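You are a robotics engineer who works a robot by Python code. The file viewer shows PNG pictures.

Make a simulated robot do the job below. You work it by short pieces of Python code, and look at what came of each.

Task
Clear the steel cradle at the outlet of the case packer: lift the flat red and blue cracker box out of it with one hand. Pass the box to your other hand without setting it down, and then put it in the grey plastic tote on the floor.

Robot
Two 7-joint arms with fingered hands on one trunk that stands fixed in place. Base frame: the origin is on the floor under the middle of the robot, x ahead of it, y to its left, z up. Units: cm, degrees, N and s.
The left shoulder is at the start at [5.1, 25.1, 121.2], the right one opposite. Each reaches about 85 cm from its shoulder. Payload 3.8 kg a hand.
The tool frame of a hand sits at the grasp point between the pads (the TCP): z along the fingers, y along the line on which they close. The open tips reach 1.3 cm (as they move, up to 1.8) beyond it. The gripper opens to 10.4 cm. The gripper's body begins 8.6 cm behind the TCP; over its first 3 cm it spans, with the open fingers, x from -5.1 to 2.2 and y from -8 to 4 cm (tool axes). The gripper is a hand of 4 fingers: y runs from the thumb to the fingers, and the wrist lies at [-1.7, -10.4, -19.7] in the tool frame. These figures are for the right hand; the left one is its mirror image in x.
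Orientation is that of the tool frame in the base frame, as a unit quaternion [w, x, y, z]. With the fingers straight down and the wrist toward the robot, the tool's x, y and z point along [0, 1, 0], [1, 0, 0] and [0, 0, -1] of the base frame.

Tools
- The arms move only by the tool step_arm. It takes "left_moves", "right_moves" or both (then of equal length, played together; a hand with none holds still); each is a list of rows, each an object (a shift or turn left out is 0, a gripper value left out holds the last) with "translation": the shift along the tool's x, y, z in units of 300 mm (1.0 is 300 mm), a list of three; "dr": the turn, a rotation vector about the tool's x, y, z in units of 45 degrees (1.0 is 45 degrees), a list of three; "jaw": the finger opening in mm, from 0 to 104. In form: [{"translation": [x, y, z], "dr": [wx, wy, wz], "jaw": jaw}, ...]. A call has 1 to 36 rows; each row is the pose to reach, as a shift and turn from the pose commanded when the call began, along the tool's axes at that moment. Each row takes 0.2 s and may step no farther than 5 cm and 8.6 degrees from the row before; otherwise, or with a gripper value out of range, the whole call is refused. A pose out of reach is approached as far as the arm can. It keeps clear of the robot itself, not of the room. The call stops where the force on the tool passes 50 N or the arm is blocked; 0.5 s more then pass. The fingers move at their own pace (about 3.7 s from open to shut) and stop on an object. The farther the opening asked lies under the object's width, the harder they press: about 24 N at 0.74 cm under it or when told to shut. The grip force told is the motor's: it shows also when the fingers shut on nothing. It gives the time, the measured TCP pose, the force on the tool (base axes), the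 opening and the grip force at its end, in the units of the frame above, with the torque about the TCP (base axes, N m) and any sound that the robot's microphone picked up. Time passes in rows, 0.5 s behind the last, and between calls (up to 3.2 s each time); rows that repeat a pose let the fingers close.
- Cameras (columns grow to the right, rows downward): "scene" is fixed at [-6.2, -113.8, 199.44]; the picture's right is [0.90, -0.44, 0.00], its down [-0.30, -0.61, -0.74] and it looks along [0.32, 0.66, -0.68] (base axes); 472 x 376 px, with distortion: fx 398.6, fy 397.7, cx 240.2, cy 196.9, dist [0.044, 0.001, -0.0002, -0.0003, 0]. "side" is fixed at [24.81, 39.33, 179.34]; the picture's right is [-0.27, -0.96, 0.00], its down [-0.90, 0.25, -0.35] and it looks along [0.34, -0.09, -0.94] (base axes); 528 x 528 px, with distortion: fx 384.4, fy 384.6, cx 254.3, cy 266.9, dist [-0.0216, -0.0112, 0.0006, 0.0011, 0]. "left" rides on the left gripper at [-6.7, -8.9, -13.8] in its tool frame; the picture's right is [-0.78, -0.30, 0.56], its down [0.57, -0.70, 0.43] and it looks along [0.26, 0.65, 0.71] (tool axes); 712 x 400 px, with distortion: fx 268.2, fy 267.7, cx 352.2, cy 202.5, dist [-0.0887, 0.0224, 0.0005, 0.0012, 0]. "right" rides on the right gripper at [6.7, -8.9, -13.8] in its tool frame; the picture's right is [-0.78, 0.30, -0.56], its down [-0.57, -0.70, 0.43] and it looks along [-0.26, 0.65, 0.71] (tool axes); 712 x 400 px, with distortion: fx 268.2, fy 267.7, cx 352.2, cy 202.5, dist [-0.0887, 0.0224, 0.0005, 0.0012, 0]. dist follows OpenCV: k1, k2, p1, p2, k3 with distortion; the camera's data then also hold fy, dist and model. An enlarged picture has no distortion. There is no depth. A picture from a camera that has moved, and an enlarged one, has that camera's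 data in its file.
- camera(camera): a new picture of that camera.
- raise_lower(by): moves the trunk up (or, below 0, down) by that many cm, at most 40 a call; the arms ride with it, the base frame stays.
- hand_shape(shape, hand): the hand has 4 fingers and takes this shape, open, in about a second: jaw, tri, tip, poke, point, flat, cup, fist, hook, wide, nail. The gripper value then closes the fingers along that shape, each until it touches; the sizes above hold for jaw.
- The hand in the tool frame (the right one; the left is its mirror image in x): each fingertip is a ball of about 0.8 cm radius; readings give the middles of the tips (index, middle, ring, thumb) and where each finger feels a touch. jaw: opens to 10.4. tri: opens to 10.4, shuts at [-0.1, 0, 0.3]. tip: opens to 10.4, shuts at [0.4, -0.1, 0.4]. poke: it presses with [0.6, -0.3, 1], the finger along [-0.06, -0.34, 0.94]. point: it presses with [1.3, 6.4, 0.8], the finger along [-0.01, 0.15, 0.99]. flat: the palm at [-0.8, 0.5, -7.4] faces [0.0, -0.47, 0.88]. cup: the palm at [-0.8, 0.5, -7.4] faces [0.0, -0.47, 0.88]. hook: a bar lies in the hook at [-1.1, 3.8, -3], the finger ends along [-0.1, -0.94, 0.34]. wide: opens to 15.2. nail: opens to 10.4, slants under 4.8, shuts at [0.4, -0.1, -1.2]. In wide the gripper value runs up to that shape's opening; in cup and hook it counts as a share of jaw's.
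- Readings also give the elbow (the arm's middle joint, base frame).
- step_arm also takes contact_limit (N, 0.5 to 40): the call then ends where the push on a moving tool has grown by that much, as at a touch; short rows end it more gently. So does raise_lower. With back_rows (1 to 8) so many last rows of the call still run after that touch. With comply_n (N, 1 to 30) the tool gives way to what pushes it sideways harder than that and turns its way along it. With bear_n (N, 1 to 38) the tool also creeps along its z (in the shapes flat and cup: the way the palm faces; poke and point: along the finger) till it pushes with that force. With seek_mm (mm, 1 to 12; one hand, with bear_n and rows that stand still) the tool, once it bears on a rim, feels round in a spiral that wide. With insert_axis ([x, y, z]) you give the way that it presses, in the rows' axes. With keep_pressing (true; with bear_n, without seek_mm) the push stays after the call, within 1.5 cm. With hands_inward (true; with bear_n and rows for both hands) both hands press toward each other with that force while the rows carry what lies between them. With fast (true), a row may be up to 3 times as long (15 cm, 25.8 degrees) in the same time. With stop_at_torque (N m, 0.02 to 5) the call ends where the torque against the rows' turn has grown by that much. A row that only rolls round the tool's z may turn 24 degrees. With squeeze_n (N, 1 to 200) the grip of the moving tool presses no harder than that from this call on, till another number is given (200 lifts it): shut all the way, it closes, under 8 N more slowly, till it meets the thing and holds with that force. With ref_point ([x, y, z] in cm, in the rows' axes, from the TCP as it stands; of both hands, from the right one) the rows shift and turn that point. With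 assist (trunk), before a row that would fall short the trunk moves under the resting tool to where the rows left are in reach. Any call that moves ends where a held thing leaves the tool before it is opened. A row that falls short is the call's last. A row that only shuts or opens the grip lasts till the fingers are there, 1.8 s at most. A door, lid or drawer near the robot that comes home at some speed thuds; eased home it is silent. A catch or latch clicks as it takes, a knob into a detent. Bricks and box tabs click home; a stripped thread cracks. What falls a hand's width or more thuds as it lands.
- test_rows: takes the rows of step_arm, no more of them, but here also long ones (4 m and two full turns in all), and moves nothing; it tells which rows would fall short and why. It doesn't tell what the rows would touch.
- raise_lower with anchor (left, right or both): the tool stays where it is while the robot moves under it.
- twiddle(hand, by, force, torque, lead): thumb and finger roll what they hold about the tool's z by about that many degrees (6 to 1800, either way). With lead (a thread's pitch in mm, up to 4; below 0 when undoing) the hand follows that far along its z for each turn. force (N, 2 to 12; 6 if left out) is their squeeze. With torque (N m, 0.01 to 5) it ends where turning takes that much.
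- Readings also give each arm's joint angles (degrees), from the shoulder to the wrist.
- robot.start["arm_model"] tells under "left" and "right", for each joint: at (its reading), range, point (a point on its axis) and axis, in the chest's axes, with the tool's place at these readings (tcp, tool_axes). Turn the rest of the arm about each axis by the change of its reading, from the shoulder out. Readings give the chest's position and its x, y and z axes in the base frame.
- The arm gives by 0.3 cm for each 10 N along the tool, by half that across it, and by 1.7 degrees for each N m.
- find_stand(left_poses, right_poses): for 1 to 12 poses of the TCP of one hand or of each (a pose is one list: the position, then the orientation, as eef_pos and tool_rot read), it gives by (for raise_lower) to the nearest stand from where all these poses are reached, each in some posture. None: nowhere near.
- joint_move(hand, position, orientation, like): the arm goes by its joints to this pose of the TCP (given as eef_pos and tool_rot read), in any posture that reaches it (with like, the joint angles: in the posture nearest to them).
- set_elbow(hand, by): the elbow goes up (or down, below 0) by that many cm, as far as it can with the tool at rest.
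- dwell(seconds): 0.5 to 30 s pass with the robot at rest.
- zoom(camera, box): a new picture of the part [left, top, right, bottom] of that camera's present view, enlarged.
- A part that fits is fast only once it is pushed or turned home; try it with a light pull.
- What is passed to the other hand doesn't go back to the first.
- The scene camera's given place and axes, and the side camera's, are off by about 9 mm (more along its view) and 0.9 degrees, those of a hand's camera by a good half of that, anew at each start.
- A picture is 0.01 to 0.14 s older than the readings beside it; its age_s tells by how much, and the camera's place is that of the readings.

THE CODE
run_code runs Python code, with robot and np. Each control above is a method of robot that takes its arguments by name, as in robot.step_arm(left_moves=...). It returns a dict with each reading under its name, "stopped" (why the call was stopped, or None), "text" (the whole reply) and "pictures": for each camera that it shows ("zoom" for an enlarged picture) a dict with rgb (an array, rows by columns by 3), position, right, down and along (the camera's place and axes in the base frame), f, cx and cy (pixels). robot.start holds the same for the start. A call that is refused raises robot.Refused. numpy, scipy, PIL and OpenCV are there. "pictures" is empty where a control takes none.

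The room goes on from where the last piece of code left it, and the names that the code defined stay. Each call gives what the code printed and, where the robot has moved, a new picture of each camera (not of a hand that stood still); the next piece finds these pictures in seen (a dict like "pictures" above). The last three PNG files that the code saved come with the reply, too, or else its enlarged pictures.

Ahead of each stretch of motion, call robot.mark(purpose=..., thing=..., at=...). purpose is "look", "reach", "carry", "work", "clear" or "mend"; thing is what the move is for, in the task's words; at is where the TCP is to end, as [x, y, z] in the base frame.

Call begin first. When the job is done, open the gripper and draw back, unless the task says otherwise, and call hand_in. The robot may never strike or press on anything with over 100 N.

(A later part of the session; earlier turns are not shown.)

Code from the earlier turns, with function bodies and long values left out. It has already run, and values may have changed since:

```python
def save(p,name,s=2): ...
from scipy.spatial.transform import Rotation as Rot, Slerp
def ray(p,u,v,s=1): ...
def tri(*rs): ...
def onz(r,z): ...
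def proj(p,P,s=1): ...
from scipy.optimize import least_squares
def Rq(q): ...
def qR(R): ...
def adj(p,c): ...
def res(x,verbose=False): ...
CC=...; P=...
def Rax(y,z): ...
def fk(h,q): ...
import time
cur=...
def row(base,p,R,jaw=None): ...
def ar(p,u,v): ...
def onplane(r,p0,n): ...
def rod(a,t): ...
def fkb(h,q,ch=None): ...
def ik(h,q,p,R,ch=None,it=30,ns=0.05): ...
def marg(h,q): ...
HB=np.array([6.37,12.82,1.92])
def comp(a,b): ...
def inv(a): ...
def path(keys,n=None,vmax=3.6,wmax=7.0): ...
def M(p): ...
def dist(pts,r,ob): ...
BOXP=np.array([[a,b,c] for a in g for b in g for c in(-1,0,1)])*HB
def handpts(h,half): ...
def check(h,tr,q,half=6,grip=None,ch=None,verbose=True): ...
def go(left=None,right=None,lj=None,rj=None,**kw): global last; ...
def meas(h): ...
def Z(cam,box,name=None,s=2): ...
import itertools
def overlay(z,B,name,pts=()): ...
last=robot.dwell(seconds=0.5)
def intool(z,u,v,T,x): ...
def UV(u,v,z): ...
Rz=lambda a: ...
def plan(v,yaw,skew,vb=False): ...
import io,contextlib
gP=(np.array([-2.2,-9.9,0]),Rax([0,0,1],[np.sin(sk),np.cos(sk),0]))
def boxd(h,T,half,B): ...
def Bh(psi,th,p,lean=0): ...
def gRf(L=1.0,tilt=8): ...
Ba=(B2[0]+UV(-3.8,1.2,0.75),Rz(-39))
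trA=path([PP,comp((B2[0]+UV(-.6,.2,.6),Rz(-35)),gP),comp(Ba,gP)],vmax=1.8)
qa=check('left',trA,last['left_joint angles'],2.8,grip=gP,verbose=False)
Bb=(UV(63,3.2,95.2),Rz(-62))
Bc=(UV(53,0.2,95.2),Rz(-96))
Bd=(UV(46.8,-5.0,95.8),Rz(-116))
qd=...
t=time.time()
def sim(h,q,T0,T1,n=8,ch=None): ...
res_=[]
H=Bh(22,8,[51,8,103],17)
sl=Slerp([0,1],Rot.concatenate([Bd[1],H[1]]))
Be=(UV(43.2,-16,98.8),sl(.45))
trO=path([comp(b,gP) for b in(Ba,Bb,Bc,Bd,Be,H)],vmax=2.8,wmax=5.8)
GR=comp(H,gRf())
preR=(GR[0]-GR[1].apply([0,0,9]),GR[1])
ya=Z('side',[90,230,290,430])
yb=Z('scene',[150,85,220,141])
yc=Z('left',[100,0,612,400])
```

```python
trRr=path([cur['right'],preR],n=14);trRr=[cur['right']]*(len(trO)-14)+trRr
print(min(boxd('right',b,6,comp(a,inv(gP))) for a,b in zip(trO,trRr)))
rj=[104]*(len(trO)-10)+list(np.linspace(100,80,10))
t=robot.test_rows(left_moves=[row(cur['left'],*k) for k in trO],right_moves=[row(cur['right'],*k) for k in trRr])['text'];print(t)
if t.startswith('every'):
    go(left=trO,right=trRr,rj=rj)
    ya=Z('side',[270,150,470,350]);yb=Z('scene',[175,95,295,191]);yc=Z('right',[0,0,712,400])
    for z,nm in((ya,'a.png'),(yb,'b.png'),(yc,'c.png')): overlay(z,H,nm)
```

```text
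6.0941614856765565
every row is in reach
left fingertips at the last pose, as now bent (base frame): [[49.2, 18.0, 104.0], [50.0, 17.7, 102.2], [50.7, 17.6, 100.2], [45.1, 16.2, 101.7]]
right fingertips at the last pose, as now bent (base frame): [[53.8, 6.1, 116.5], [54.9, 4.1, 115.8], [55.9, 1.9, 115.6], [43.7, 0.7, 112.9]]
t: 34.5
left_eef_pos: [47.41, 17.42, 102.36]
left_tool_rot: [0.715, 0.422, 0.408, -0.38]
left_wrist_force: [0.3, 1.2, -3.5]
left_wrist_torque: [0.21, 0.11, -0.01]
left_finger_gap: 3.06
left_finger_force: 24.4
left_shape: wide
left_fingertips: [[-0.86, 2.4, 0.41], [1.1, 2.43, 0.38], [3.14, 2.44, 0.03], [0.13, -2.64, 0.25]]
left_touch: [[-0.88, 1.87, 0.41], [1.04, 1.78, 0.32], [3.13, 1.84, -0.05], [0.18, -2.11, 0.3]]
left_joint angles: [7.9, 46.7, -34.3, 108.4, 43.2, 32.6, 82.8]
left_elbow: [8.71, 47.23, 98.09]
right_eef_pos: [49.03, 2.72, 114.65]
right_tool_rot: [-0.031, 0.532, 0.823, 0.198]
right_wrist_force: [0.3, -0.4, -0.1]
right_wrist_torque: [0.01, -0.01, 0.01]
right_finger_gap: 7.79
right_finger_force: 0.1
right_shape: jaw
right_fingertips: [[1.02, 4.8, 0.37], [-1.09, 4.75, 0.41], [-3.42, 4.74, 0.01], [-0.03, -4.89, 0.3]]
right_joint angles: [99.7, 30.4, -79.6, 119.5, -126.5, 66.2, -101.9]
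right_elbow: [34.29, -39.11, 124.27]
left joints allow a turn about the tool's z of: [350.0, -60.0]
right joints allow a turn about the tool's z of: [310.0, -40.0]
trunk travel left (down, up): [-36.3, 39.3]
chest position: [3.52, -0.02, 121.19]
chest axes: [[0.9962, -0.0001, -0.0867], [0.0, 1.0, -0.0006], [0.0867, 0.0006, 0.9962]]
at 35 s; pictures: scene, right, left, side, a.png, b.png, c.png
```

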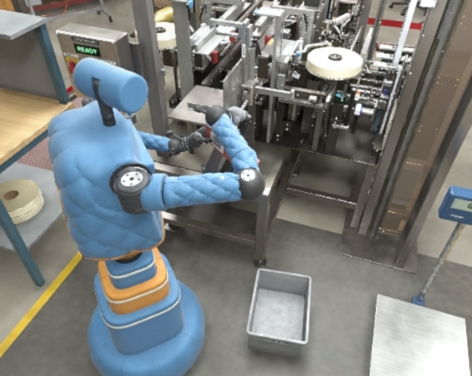

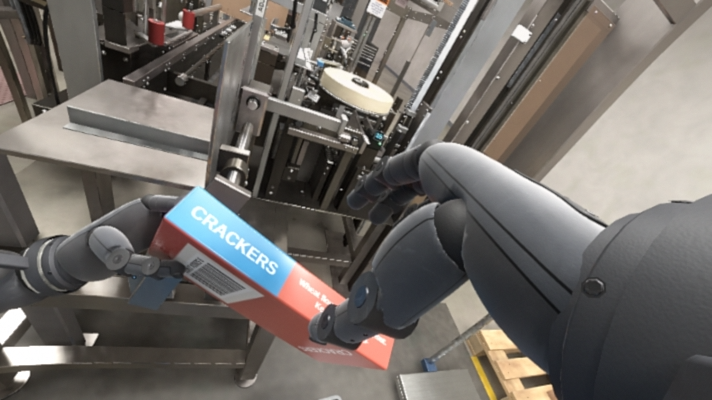

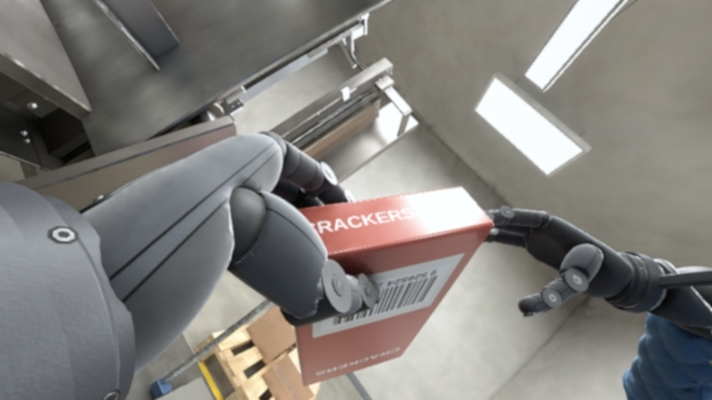

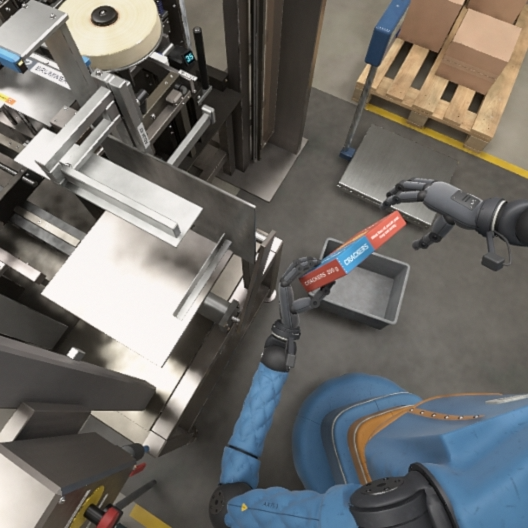

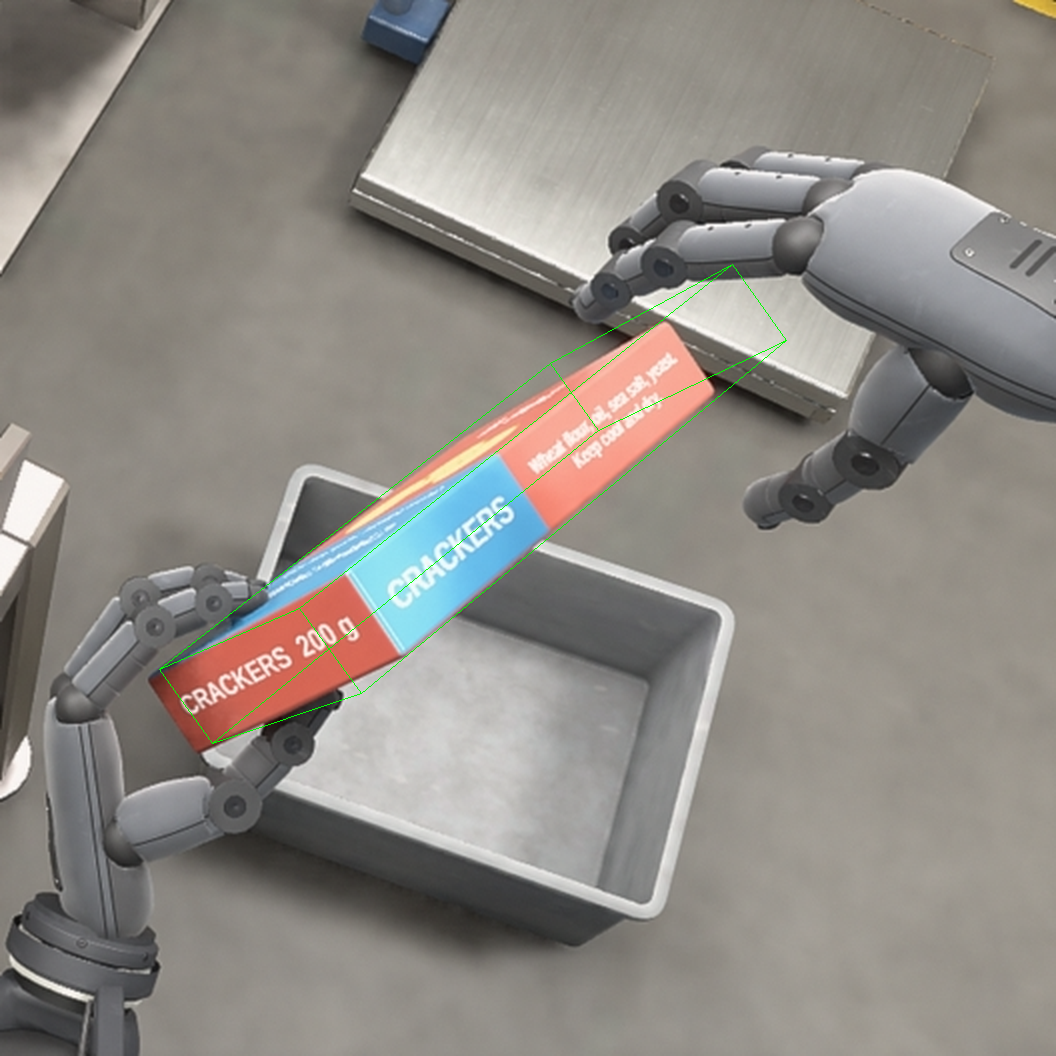

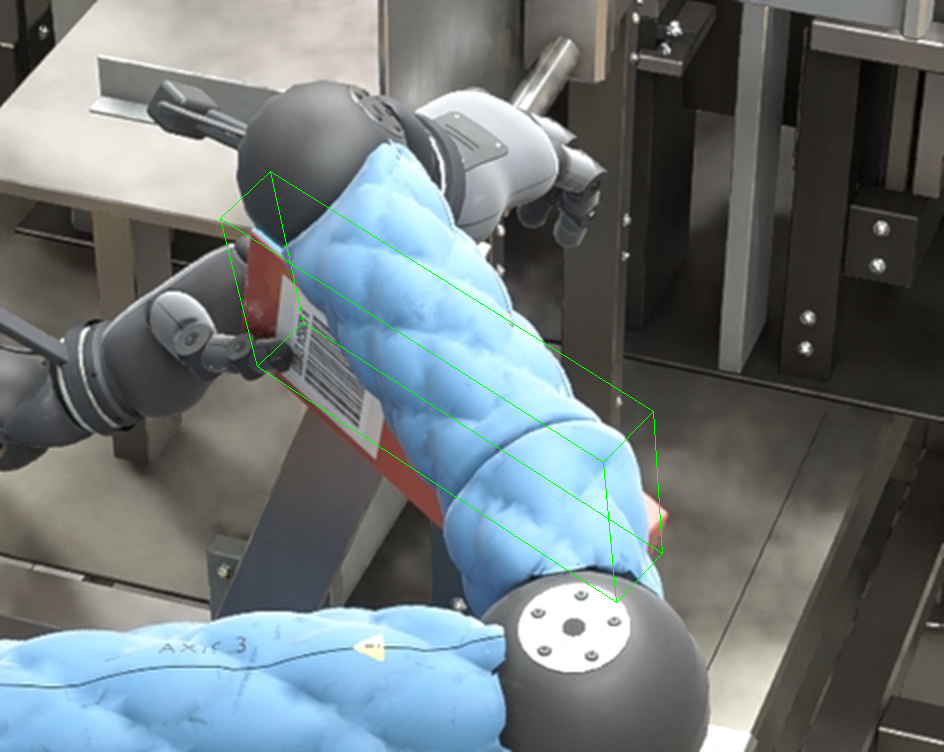

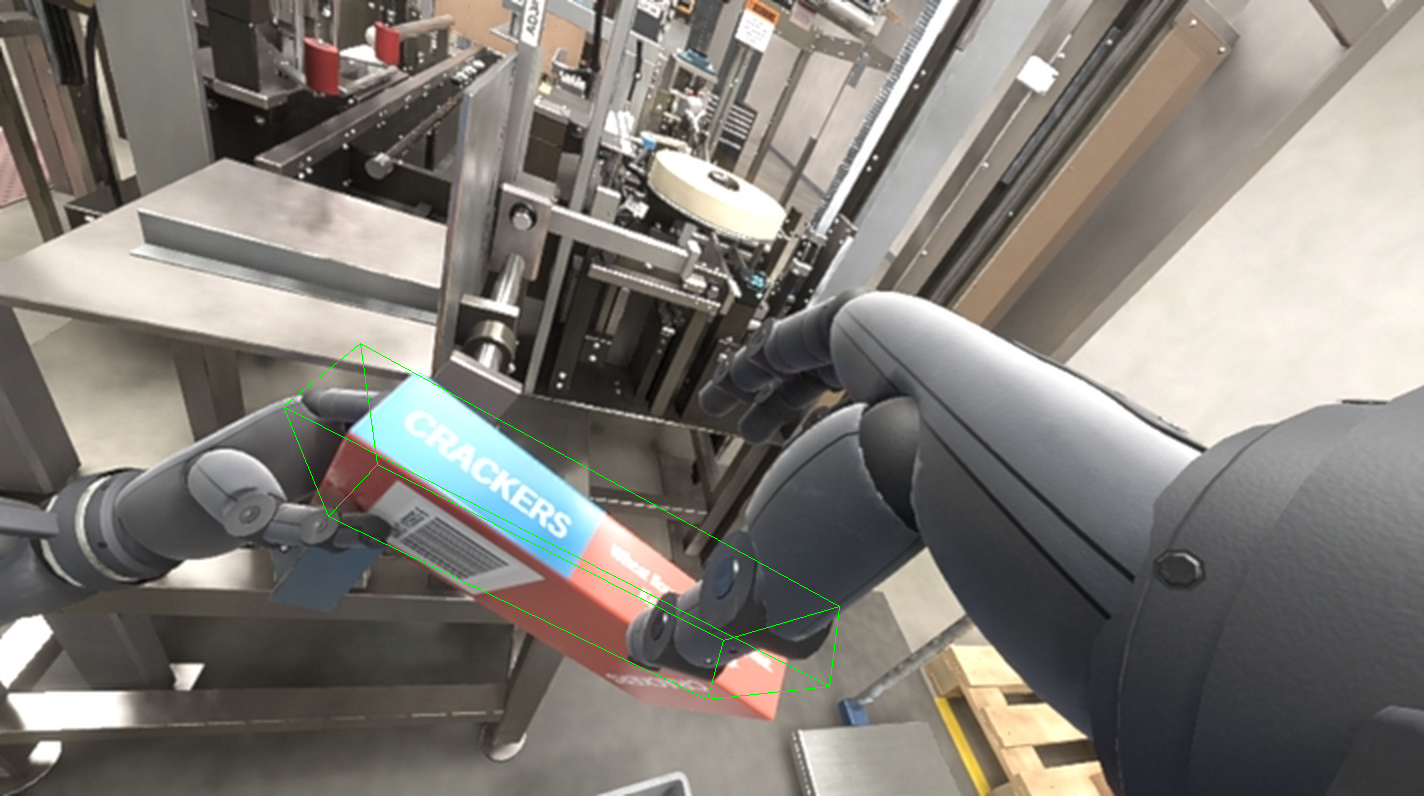

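```python
def fitbox(B0,ob,dof=None):
    def pose(x): return (B0[0]+x[:3],Rot.from_rotvec(x[3:])*B0[1])
    def f(x):
        B=pose(x) if dof is None else dof(x)
        return np.concatenate([(proj(adj(z,CC[z['cam']]) if z['cam'] in('side','scene') else z,B[0]+B[1].apply(np.array(c)*HB),z['s'])-[u,v]) for z,c,u,v in ob])
    o=least_squares(f,np.zeros(6 if dof is None else 1));return (pose(o.x) if dof is None else o.x),o.fun
yl=dict(seen['left']);yl['cam']='left';yl['s']=1
oS=[(ya,(1,-1,1),346,573),(ya,(1,-1,-1),403,655),(ya,(1,1,1),667,320),(ya,(1,1,-1),716,393),(ya,(-1,-1,1),149,681),(ya,(-1,-1,-1),203,754)]
oR=[(yc,(1,-1,1),419,370),(yc,(1,-1,-1),347,431),(yc,(1,1,-1),773,720),(yc,(-1,1,-1),645,703)]
oL=[(yl,(1,-1,1),461,186),(yl,(1,-1,-1),494,222),(yl,(-1,1,-1),303,385),(yl,(1,1,-1),398,358)]
H2,e=fitbox(H,oS+oR+oL);print(H2[0],e)
rel=comp(inv(H),H2);print(rel[0],np.degrees(rel[1].as_rotvec()))
print('left tcp in box',comp(inv(H2),meas('left'))[0])
TL=meas('left')
def piv(x):
    R=Rot.from_rotvec(TL[1].apply([0,1,0])*np.radians(x[0]));return (TL[0]+R.apply(H2[0]-TL[0]),R*H2[1])
for o_ in(oS,oR,oL): print(o_[0][0]['cam'],o_[0][0]['age_s'],fitbox(H2,o_,piv)[0])
for tilt in(8,0,-8,-12):
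    GR=comp(H2,gRf(0.8,tilt));p2=(GR[0]-GR[1].apply([0,0,5.5]),GR[1])
    print(tilt);check('right',path([cur['right'],p2,GR]),last['right_joint angles'],5)
```

```text
[ 51.3    8.38 100.19] [ 1.5  -4.37  3.62  0.24 -0.7  -1.21 -0.38 -2.49  0.03 -2.23 -2.26  0.85
 -3.96 -3.8  -4.39 -1.67  0.42  1.53 -1.69  3.15 -4.9   2.12 -4.44  5.28
 -1.66  1.73  0.44 -2.28]
[-2.81  0.15 -0.42] [-2.19 -0.45 15.48]
left tcp in box [-1.96 -9.88  0.04]
side 0.049 [-0.2]
right 0.035 [0.61]
left 0.042 [-0.6]
8
0 [ 49.4   2.9 114.1] [  98.   31.  -80.  118. -127.   64. -102.] 0.001 [ 34. -39. 123.]
3 [ 50.9   2.8 108.7] [  86.   36.  -80.  116. -131.   47. -102.] 0.0 [ 33. -42. 117.]
6 [ 51.3   5.5 103.6] [  79.   31.  -82.  112. -141.   45.  -99.] 0.001 [ 33. -39. 114.]
7 [ 51.3   6.  103.1] [  79.   30.  -82.  111. -142.   45.  -99.] 0.0 [ 34. -39. 113.]
{}
0
0 [ 49.4   3.  114. ] [  98.   30.  -80.  118. -127.   64. -102.] 0.001 [ 34. -39. 123.]
3 [ 50.8   3.5 107.3] [  88.   32.  -83.  116. -136.   55.  -99.] 0.0 [ 34. -40. 118.]
6 [ 51.3   6.  103.1] [  84.   27.  -85.  112. -144.   53.  -97.] 0.0 [ 35. -37. 115.]
{}
-8
0 [ 49.3   3.  114. ] [  99.   30.  -80.  118. -127.   65. -102.] 0.001 [ 35. -39. 124.]
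3 [ 50.6   4.3 107.4] [  93.   27.  -85.  116. -138.   63.  -98.] 0.0 [ 35. -37. 120.]
6 [ 51.3   6.  103.1] [  88.   24.  -89.  112. -144.   61.  -96.] 0.0 [ 36. -35. 118.]
{}
-12
0 [ 49.3   3.1 114. ] [  99.   29.  -80.  118. -128.   66. -102.] 0.001 [ 35. -38. 124.]
3 [ 50.4   4.6 107.5] [  95.   25.  -87.  116. -138.   67.  -97.] 0.0 [ 36. -36. 121.]
6 [ 51.3   6.  103.1] [  91.   22.  -90.  112. -144.   65.  -95.] 0.0 [ 36. -34. 119.]
{}
at 35 s; pictures: none, as the robot has not moved
```

```python
Tc=(P['T1']+P['T2']+P['T3']+P['T4'])/4
tl=P['T1']+P['T4']-P['T2']-P['T3'];hl=np.linalg.norm(tl)/4;tl/=np.linalg.norm(tl)
ts=P['T1']+P['T2']-P['T3']-P['T4'];hs=np.linalg.norm(ts)/4;ts/=np.linalg.norm(ts)
print(Tc,hl,hs,(P['Tf1']-Tc)@tl,(P['Tf1']-Tc)@ts,(P['Tf2']-Tc)@tl,(P['Tf2']-Tc)@ts)
def toted(X,r):
    X=np.atleast_2d(X);a=np.abs((X-Tc)@tl);b=np.abs((X-Tc)@ts);k=0.45+0.6*np.clip(1-X[:,2]/17.3,0,1)
    d=np.minimum(hl-k-a,hs-k-b);dz=np.maximum(0,X[:,2]-17.4)
    return (np.where(dz>0,np.hypot(np.maximum(d,0),dz),d)-r).min()
sh=np.array([20.0,-25.2,83.65])
for L,tilt in((0.8,-5),(0.8,0),(0.8,8),(2,0),(2,6),(3,8)):
    best=[]
    for psi in(-36,-30,-25,-20,-15,-10):
        for x in np.arange(56,66,.5):
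            for y in np.arange(-25,-15,1.):
                B=Bh(psi,0,[x,y,6.87]);T=comp(B,gRf(L,tilt));w=T[0]+T[1].apply([-1.7,-10.4,-19.7]);d=np.linalg.norm(w-sh)
                if d>62: continue
                hp,hr=handpts('right',4.2)
                c1=toted(B[0]+B[1].apply(BOXP),0);c2=toted(T[0]+T[1].apply(hp),hr)
                if c1>2.0 and c2>1.5: best.append((round(float(d),2),psi,float(x),float(y),round(float(c1),1),round(float(c2),1)))
    print(L,tilt,sorted(best)[:3])
```

```text
[ 65.18 -21.42  17.35] 18.98545978148283 13.981508911703743 17.89419633902464 13.094594560116432 -18.18165418321609 13.168015748973417
0.8 -5 [(61.21, -25, 58.5, -20.0, 2.2, 2.1), (61.31, -20, 59.5, -21.0, 2.1, 3.6), (61.36, -15, 60.0, -21.0, 2.1, 4.1)]
0.8 0 [(60.73, -25, 58.5, -20.0, 2.2, 2.2), (60.93, -20, 59.5, -21.0, 2.1, 3.7), (60.95, -30, 58.5, -20.0, 2.2, 2.0)]
0.8 8 [(60.34, -25, 58.5, -20.0, 2.2, 2.4), (60.4, -36, 58.0, -20.0, 2.0, 1.5), (60.44, -30, 58.5, -20.0, 2.2, 2.1)]
2 0 [(60.38, -25, 58.5, -20.0, 2.2, 2.4), (60.54, -30, 58.5, -20.0, 2.2, 2.2), (60.58, -36, 58.0, -20.0, 2.0, 1.5)]
2 6 [(60.08, -25, 58.5, -20.0, 2.2, 2.5), (60.09, -36, 58.0, -20.0, 2.0, 1.6), (60.15, -30, 58.5, -20.0, 2.2, 2.3)]
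3 8 [(59.66, -36, 58.0, -20.0, 2.0, 1.6), (59.8, -30, 58.5, -20.0, 2.2, 2.4), (59.8, -25, 58.5, -20.0, 2.2, 2.8)]
at 35 s; pictures: none, as the robot has not moved
```

```python
gR=gRf(1.3,2);gR=(gR[0]-[0.2,0,0],gR[1])
GR=comp(H2,gR);p2=(GR[0]-GR[1].apply([0,0,5.5]),GR[1])
trG=path([cur['right'],p2,GR],vmax=2.2,wmax=5)
print([round(float(boxd('right',T,4.6,H2)),1) for T in trG])
robot.mark(purpose='reach',thing='flat red and blue cracker box',at=[float(v) for v in GR[0]])
go(right=trG+[GR],rj=[80]*(len(trG)-2)+[74,68,0],squeeze_n=24)
ya=Z('side',[270,150,470,350]);yl=Z('left',[100,0,712,400]);yc=Z('right',[0,0,712,400])
for z,nm in((ya,'a.png'),(yl,'b.png'),(yc,'c.png')): overlay(z,H2,nm)
```

```text
[8.0, 7.1, 5.8, 4.4, 3.3, 2.3, 1.8, 1.5, 1.3, 1.3]
t: 38.9
left_eef_pos: [47.4, 17.42, 102.35]
left_tool_rot: [0.715, 0.421, 0.409, -0.38]
left_wrist_force: [-0.1, -0.2, -2.2]
left_wrist_torque: [0.16, 0.12, -0.07]
left_finger_gap: 3.05
left_finger_force: 24.0
left_shape: wide
left_fingertips: [[-0.86, 2.4, 0.41], [1.13, 2.32, 0.33], [3.08, 2.36, 0.0], [0.03, -2.57, 0.35]]
left_touch: [[-1.01, 1.96, 0.32], [1.03, 1.89, 0.35], [3.14, 1.71, -0.05], [0.08, -2.07, 0.28]]
left_joint angles: [7.9, 46.6, -34.3, 108.4, 43.3, 32.6, 82.8]
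left_elbow: [8.71, 47.23, 98.09]
right_eef_pos: [51.33, 5.56, 102.85]
right_tool_rot: [-0.105, 0.528, 0.808, 0.24]
right_wrist_force: [0.4, 0.8, 1.1]
right_wrist_torque: [0.03, -0.06, -0.05]
right_finger_gap: 3.07
right_finger_force: 23.5
right_shape: jaw
right_fingertips: [[0.9, 2.44, 0.45], [-1.08, 2.41, 0.43], [-3.1, 2.03, -0.02], [-0.01, -2.59, 0.23]]
right_touch: [[0.97, 1.94, 0.44], [-1.15, 1.89, 0.37], [-3.34, 1.75, 0.81], [-0.09, -1.95, 0.33]]
right_joint angles: [81.1, 29.2, -83.1, 113.0, -143.8, 51.4, -97.9]
right_elbow: [33.77, -38.37, 114.69]
right joints allow a turn about the tool's z of: [320.0, -40.0]
trunk travel left (down, up): [-36.3, 39.3]
chest position: [3.53, -0.02, 121.19]
chest axes: [[0.9962, -0.0001, -0.0868], [0.0, 1.0, -0.0007], [0.0868, 0.0007, 0.9962]]
at 39 s; pictures: scene, right, side, a.png, b.png, c.png
```

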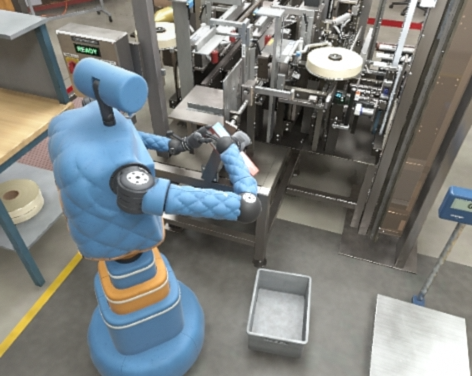

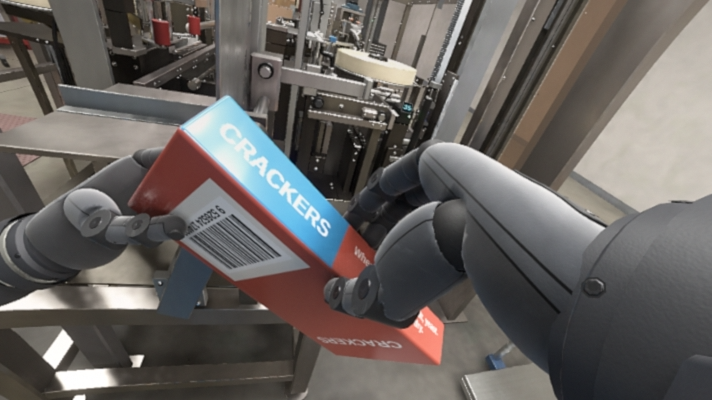

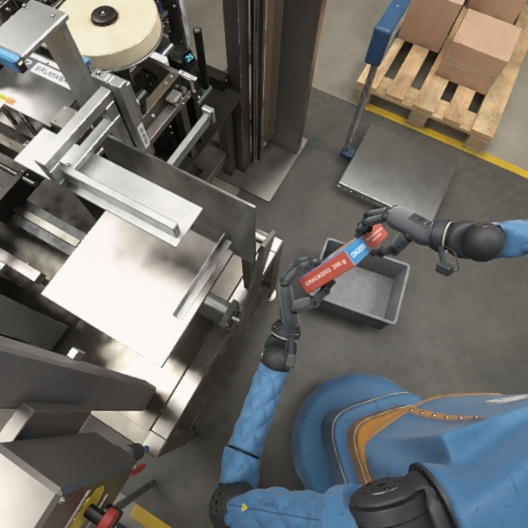

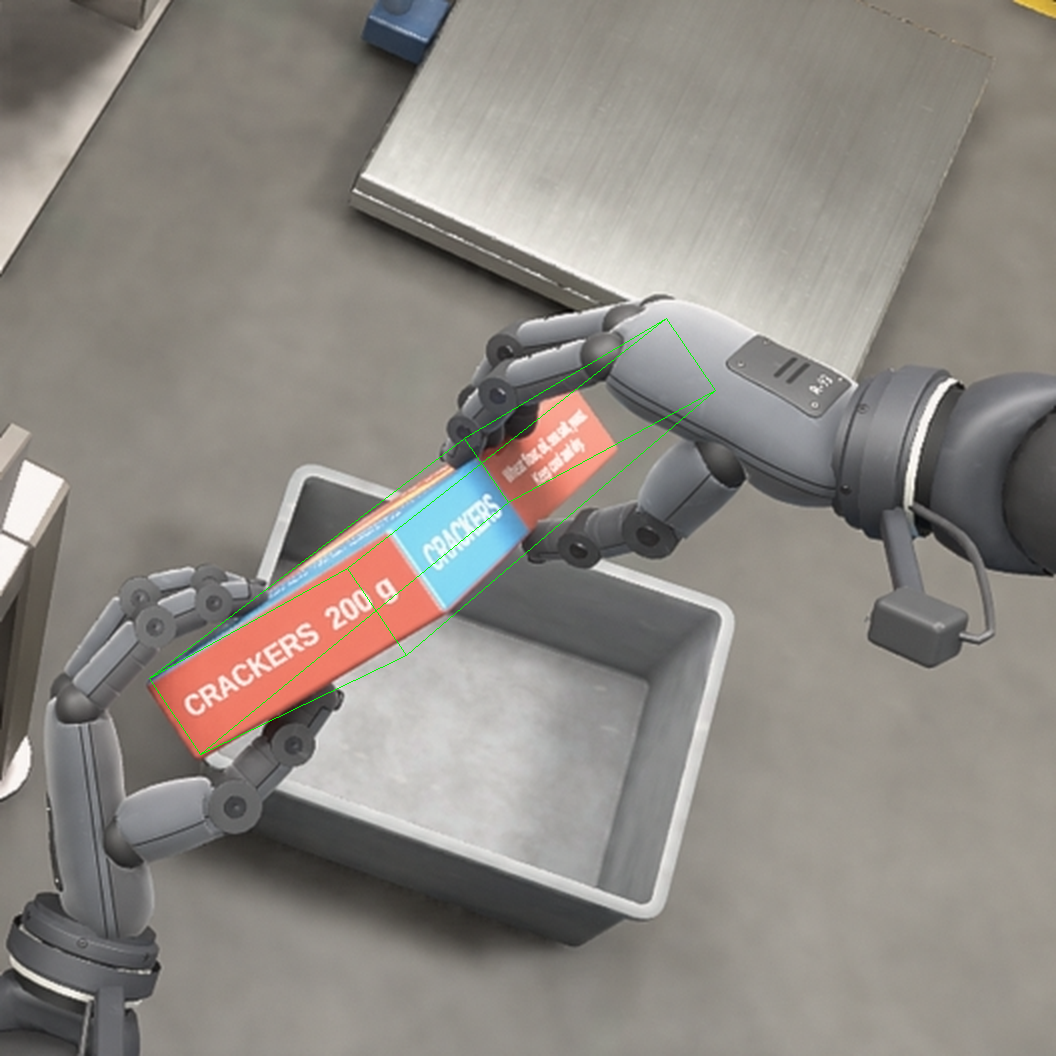

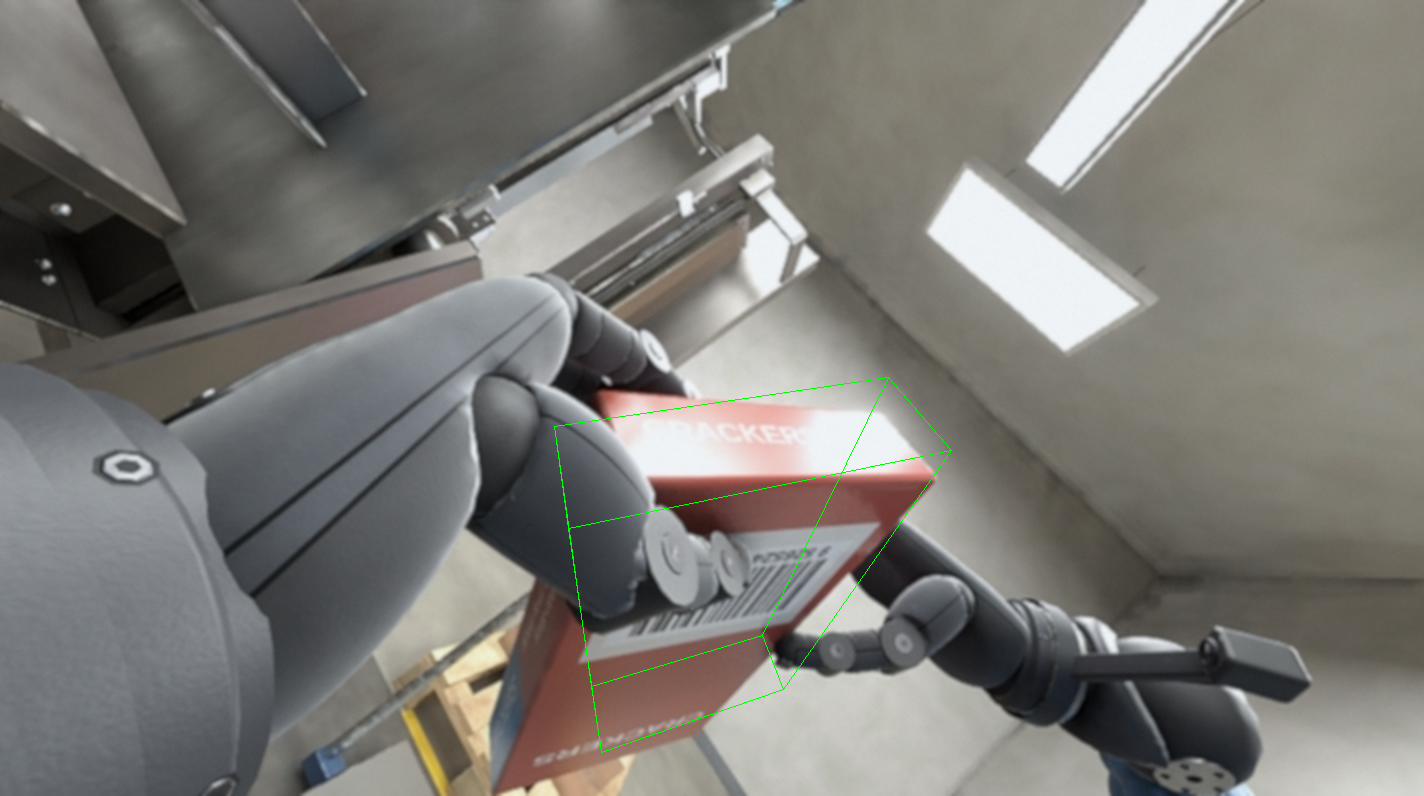

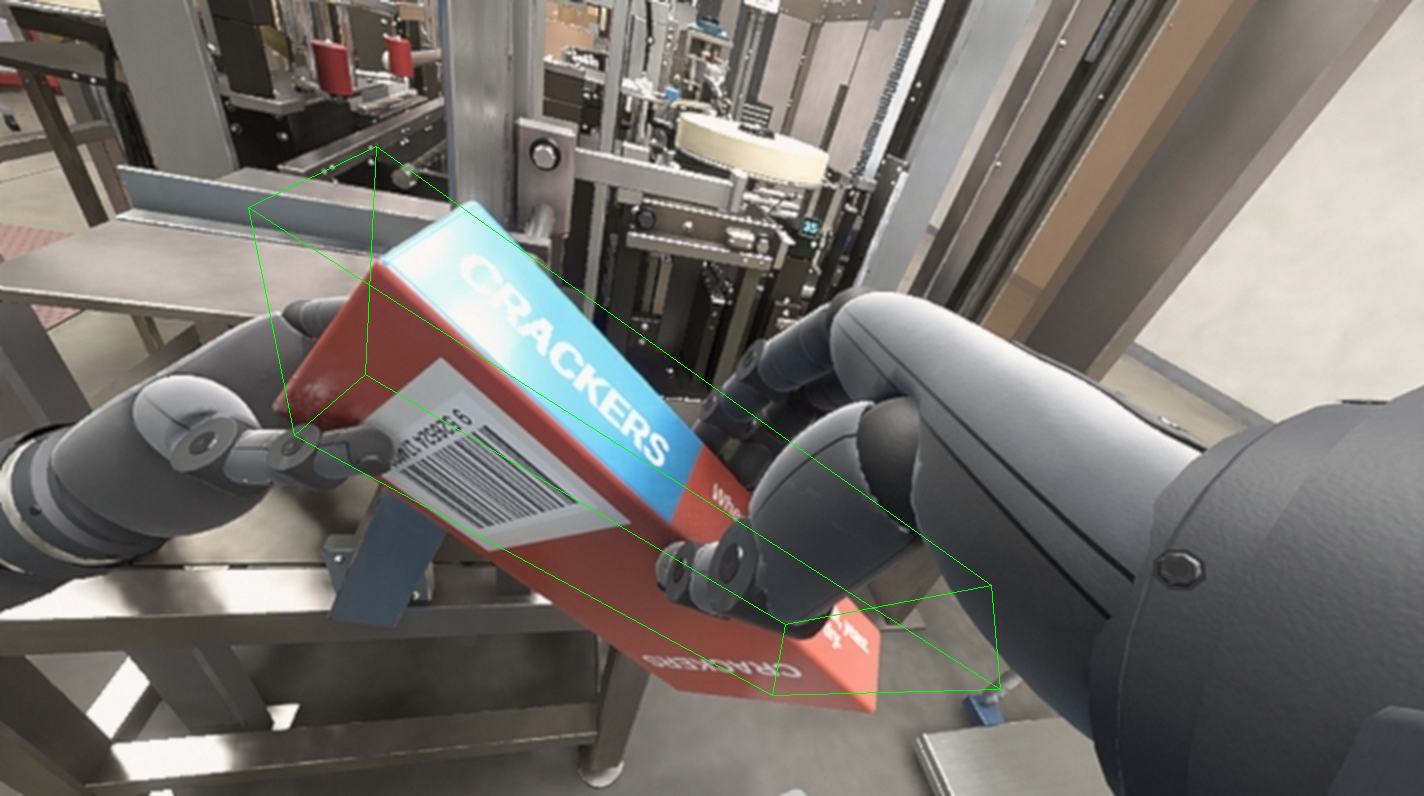

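```python
oS=[(ya,(1,-1,1),389,532),(ya,(1,-1,-1),446,613),(ya,(1,1,-1),614,447),(ya,(-1,-1,1),147,683),(ya,(-1,-1,-1),202,759)]
oR=[(yc,(1,-1,1),474,198),(yc,(1,-1,-1),376,260),(yc,(1,1,-1),876,713),(yc,(-1,1,-1),678,690),(yc,(-1,-1,-1),273,405),(yc,(1,1,1),880,630)]
oL=[(yl,(1,-1,1),880,411),(yl,(1,-1,-1),937,479),(yl,(-1,1,-1),496,792),(yl,(1,1,-1),697,733),(yl,(-1,-1,1),596,390)]
H3,e=fitbox(H2,oS+oR+oL);print(H3[0],e)
rel=comp(inv(H2),H3);print(rel[0],np.degrees(rel[1].as_rotvec()))
print('L',H3[1].apply([0,1,0]))
for h in('left','right'):
    T=comp(inv(H3),meas(h));print(h,T[0],[T[0]+T[1].apply(t_) for t_ in last[h+'_fingertips']])
TL=meas('left')
def pivot(B,a):
    R=Rot.from_rotvec(B[1].apply([0,0,1])*np.radians(a));return (TL[0]+R.apply(B[0]-TL[0]),R*B[1])
H4=pivot(H3,4)
gR=gRf(1.2,-1);gR=(np.array([3.3,1.2,comp(inv(H3),cur['right'])[0][2]]),gR[1])
GR=comp(H4,gR)
trG=path([cur['right'],GR],n=5)
print(GR[0]-cur['right'][0],np.degrees((cur['right'][1].inv()*GR[1]).as_rotvec()))
for a in(0,2,4,6,8): print(a,comp(inv(pivot(H3,a)),GR)[0])
check('right',trG,last['right_joint angles'],4);go(right=trG,test=True)
```

```text
[51.58  9.52 97.62] [ 3.43 -5.95  5.03 -1.46  4.28 -1.04  0.38 -3.78 -1.96 -1.95 -0.04 -8.79
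 -6.05 -5.67  1.85  1.16  0.89  0.02 -6.82  0.14  3.23 -0.16 -6.38  6.65
 -7.05  6.66 -8.16 -1.44 -6.02 -1.08 -8.01  4.21]
[-2.82  0.2  -0.08] [-1.18 -0.87 16.86]
L [ 0.41 -0.66 -0.64]
left [-2.11 -9.89 -0.09] [array([ -1.31, -10.56,   2.28]), array([-2.39, -8.89,  2.3 ]), array([-3.67, -7.39,  2.43]), array([-1.83, -9.54, -2.64])]
right [ 6.51 -0.83 -0.18] [array([ 5.87, -1.64,  2.25]), array([6.4 , 0.26, 2.25]), array([7.35, 2.11, 1.91]), array([ 6.25, -0.7 , -2.77])]
[ 0.8   1.1  -4.29] [ 0.82 17.86  1.22]
0 [ 2.51  1.55 -0.01]
2 [ 2.91  1.38 -0.01]
4 [ 3.3   1.2  -0.01]
6 [ 3.68  1.   -0.01]
8 [ 4.06  0.8  -0.01]
0 [ 51.6   5.8 102.4] [  80.   29.  -83.  111. -143.   49.  -98.] 0.001 [ 34. -38. 114.]
3 [52.2  6.7 98.9] [  72.   30.  -82.  103. -141.   29. -101.] 0.0 [ 32. -39. 110.]
4 [52.3  6.8 98.5] [  71.   30.  -82.  102. -140.   27. -101.] 0.001 [ 32. -39. 110.]
{}
every row is in reach
right fingertips at the last pose, as now bent (base frame): [[54.0, 8.2, 99.5], [54.8, 7.0, 98.1], [55.1, 5.3, 96.9], [49.8, 6.0, 97.7]]
at 39 s; pictures: scene, side
```

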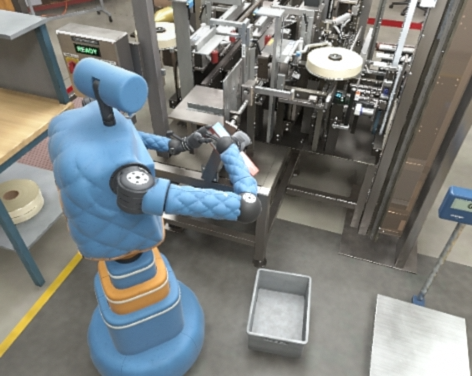

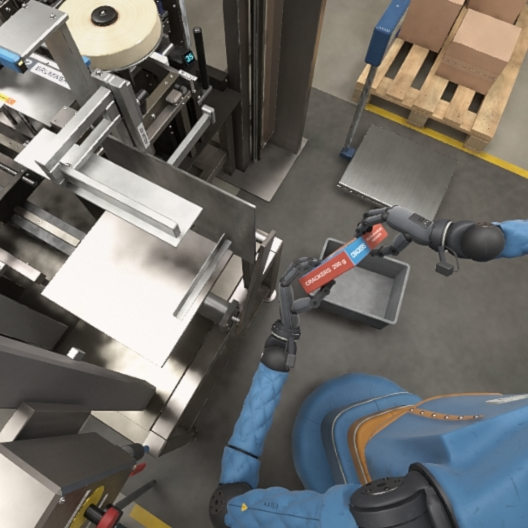

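```python
H4=pivot(H3,7)
gR=gRf(1.0,-2);gR=(np.array([3.2,1.0,0]),gR[1])
GR=comp(H4,gR)
trG=path([cur['right'],GR],n=5)
for a in(0,4,8,12): print(a,comp(inv(pivot(H3,a)),GR)[0])
robot.mark(purpose='mend',thing='flat red and blue cracker box',at=[float(v) for v in GR[0]])
go(right=[cur['right']]+trG+[GR],rj=[50]+[50,50,50,50,45]+[0],squeeze_n=24)
ya=Z('side',[270,150,470,350]);yl=Z('left',[100,0,712,400]);yc=Z('right',[0,0,712,400])
for z,nm in((ya,'a.png'),(yl,'b.png'),(yc,'c.png')): overlay(z,H4,nm)
```

```text
0 [1.83 1.57 0.  ]
4 [2.62 1.26 0.  ]
8 [3.39 0.91 0.  ]
12 [4.13 0.5  0.  ]
t: 42.6
left_eef_pos: [47.37, 17.43, 102.36]
left_tool_rot: [0.715, 0.421, 0.41, -0.379]
left_wrist_force: [0.1, -1.0, -3.0]
left_wrist_torque: [0.12, 0.14, -0.09]
left_finger_gap: 3.03
left_finger_force: 24.1
left_shape: wide
left_fingertips: [[-0.86, 2.4, 0.41], [1.13, 2.32, 0.33], [3.08, 2.36, 0.0], [-0.09, -2.68, 0.31]]
left_touch: [[-0.91, 1.98, 0.41], [1.12, 1.78, 0.37], [3.1, 1.67, -0.09], [0.01, -2.16, 0.28]]
left_joint angles: [7.7, 46.6, -34.1, 108.5, 43.3, 32.6, 82.5]
left_elbow: [8.95, 47.23, 97.92]
right_eef_pos: [52.21, 7.16, 98.05]
right_tool_rot: [-0.248, 0.486, 0.774, 0.321]
right_wrist_force: [0.9, 0.6, -0.2]
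right_wrist_torque: [0.03, -0.05, 0.05]
right_finger_gap: 3.07
right_finger_force: 23.7
right_shape: jaw
right_fingertips: [[0.89, 2.31, 0.38], [-1.07, 2.27, 0.39], [-3.05, 2.28, 0.1], [-0.02, -2.66, 0.35]]
right_touch: [[0.89, 1.78, 0.38], [-1.1, 1.79, 0.38], [-3.06, 1.66, 0.12], [0.0, -2.07, 0.33]]
right_joint angles: [69.7, 30.6, -82.4, 102.2, -141.0, 24.7, -100.1]
right_elbow: [31.73, -38.97, 109.11]
right joints allow a turn about the tool's z of: [200.0, -140.0]
trunk travel left (down, up): [-36.3, 39.3]
chest position: [3.53, -0.03, 121.19]
chest axes: [[0.9962, -0.0001, -0.0867], [0.0, 1.0, -0.0006], [0.0867, 0.0006, 0.9962]]
at 43 s; pictures: scene, right, side, a.png, b.png, c.png
```

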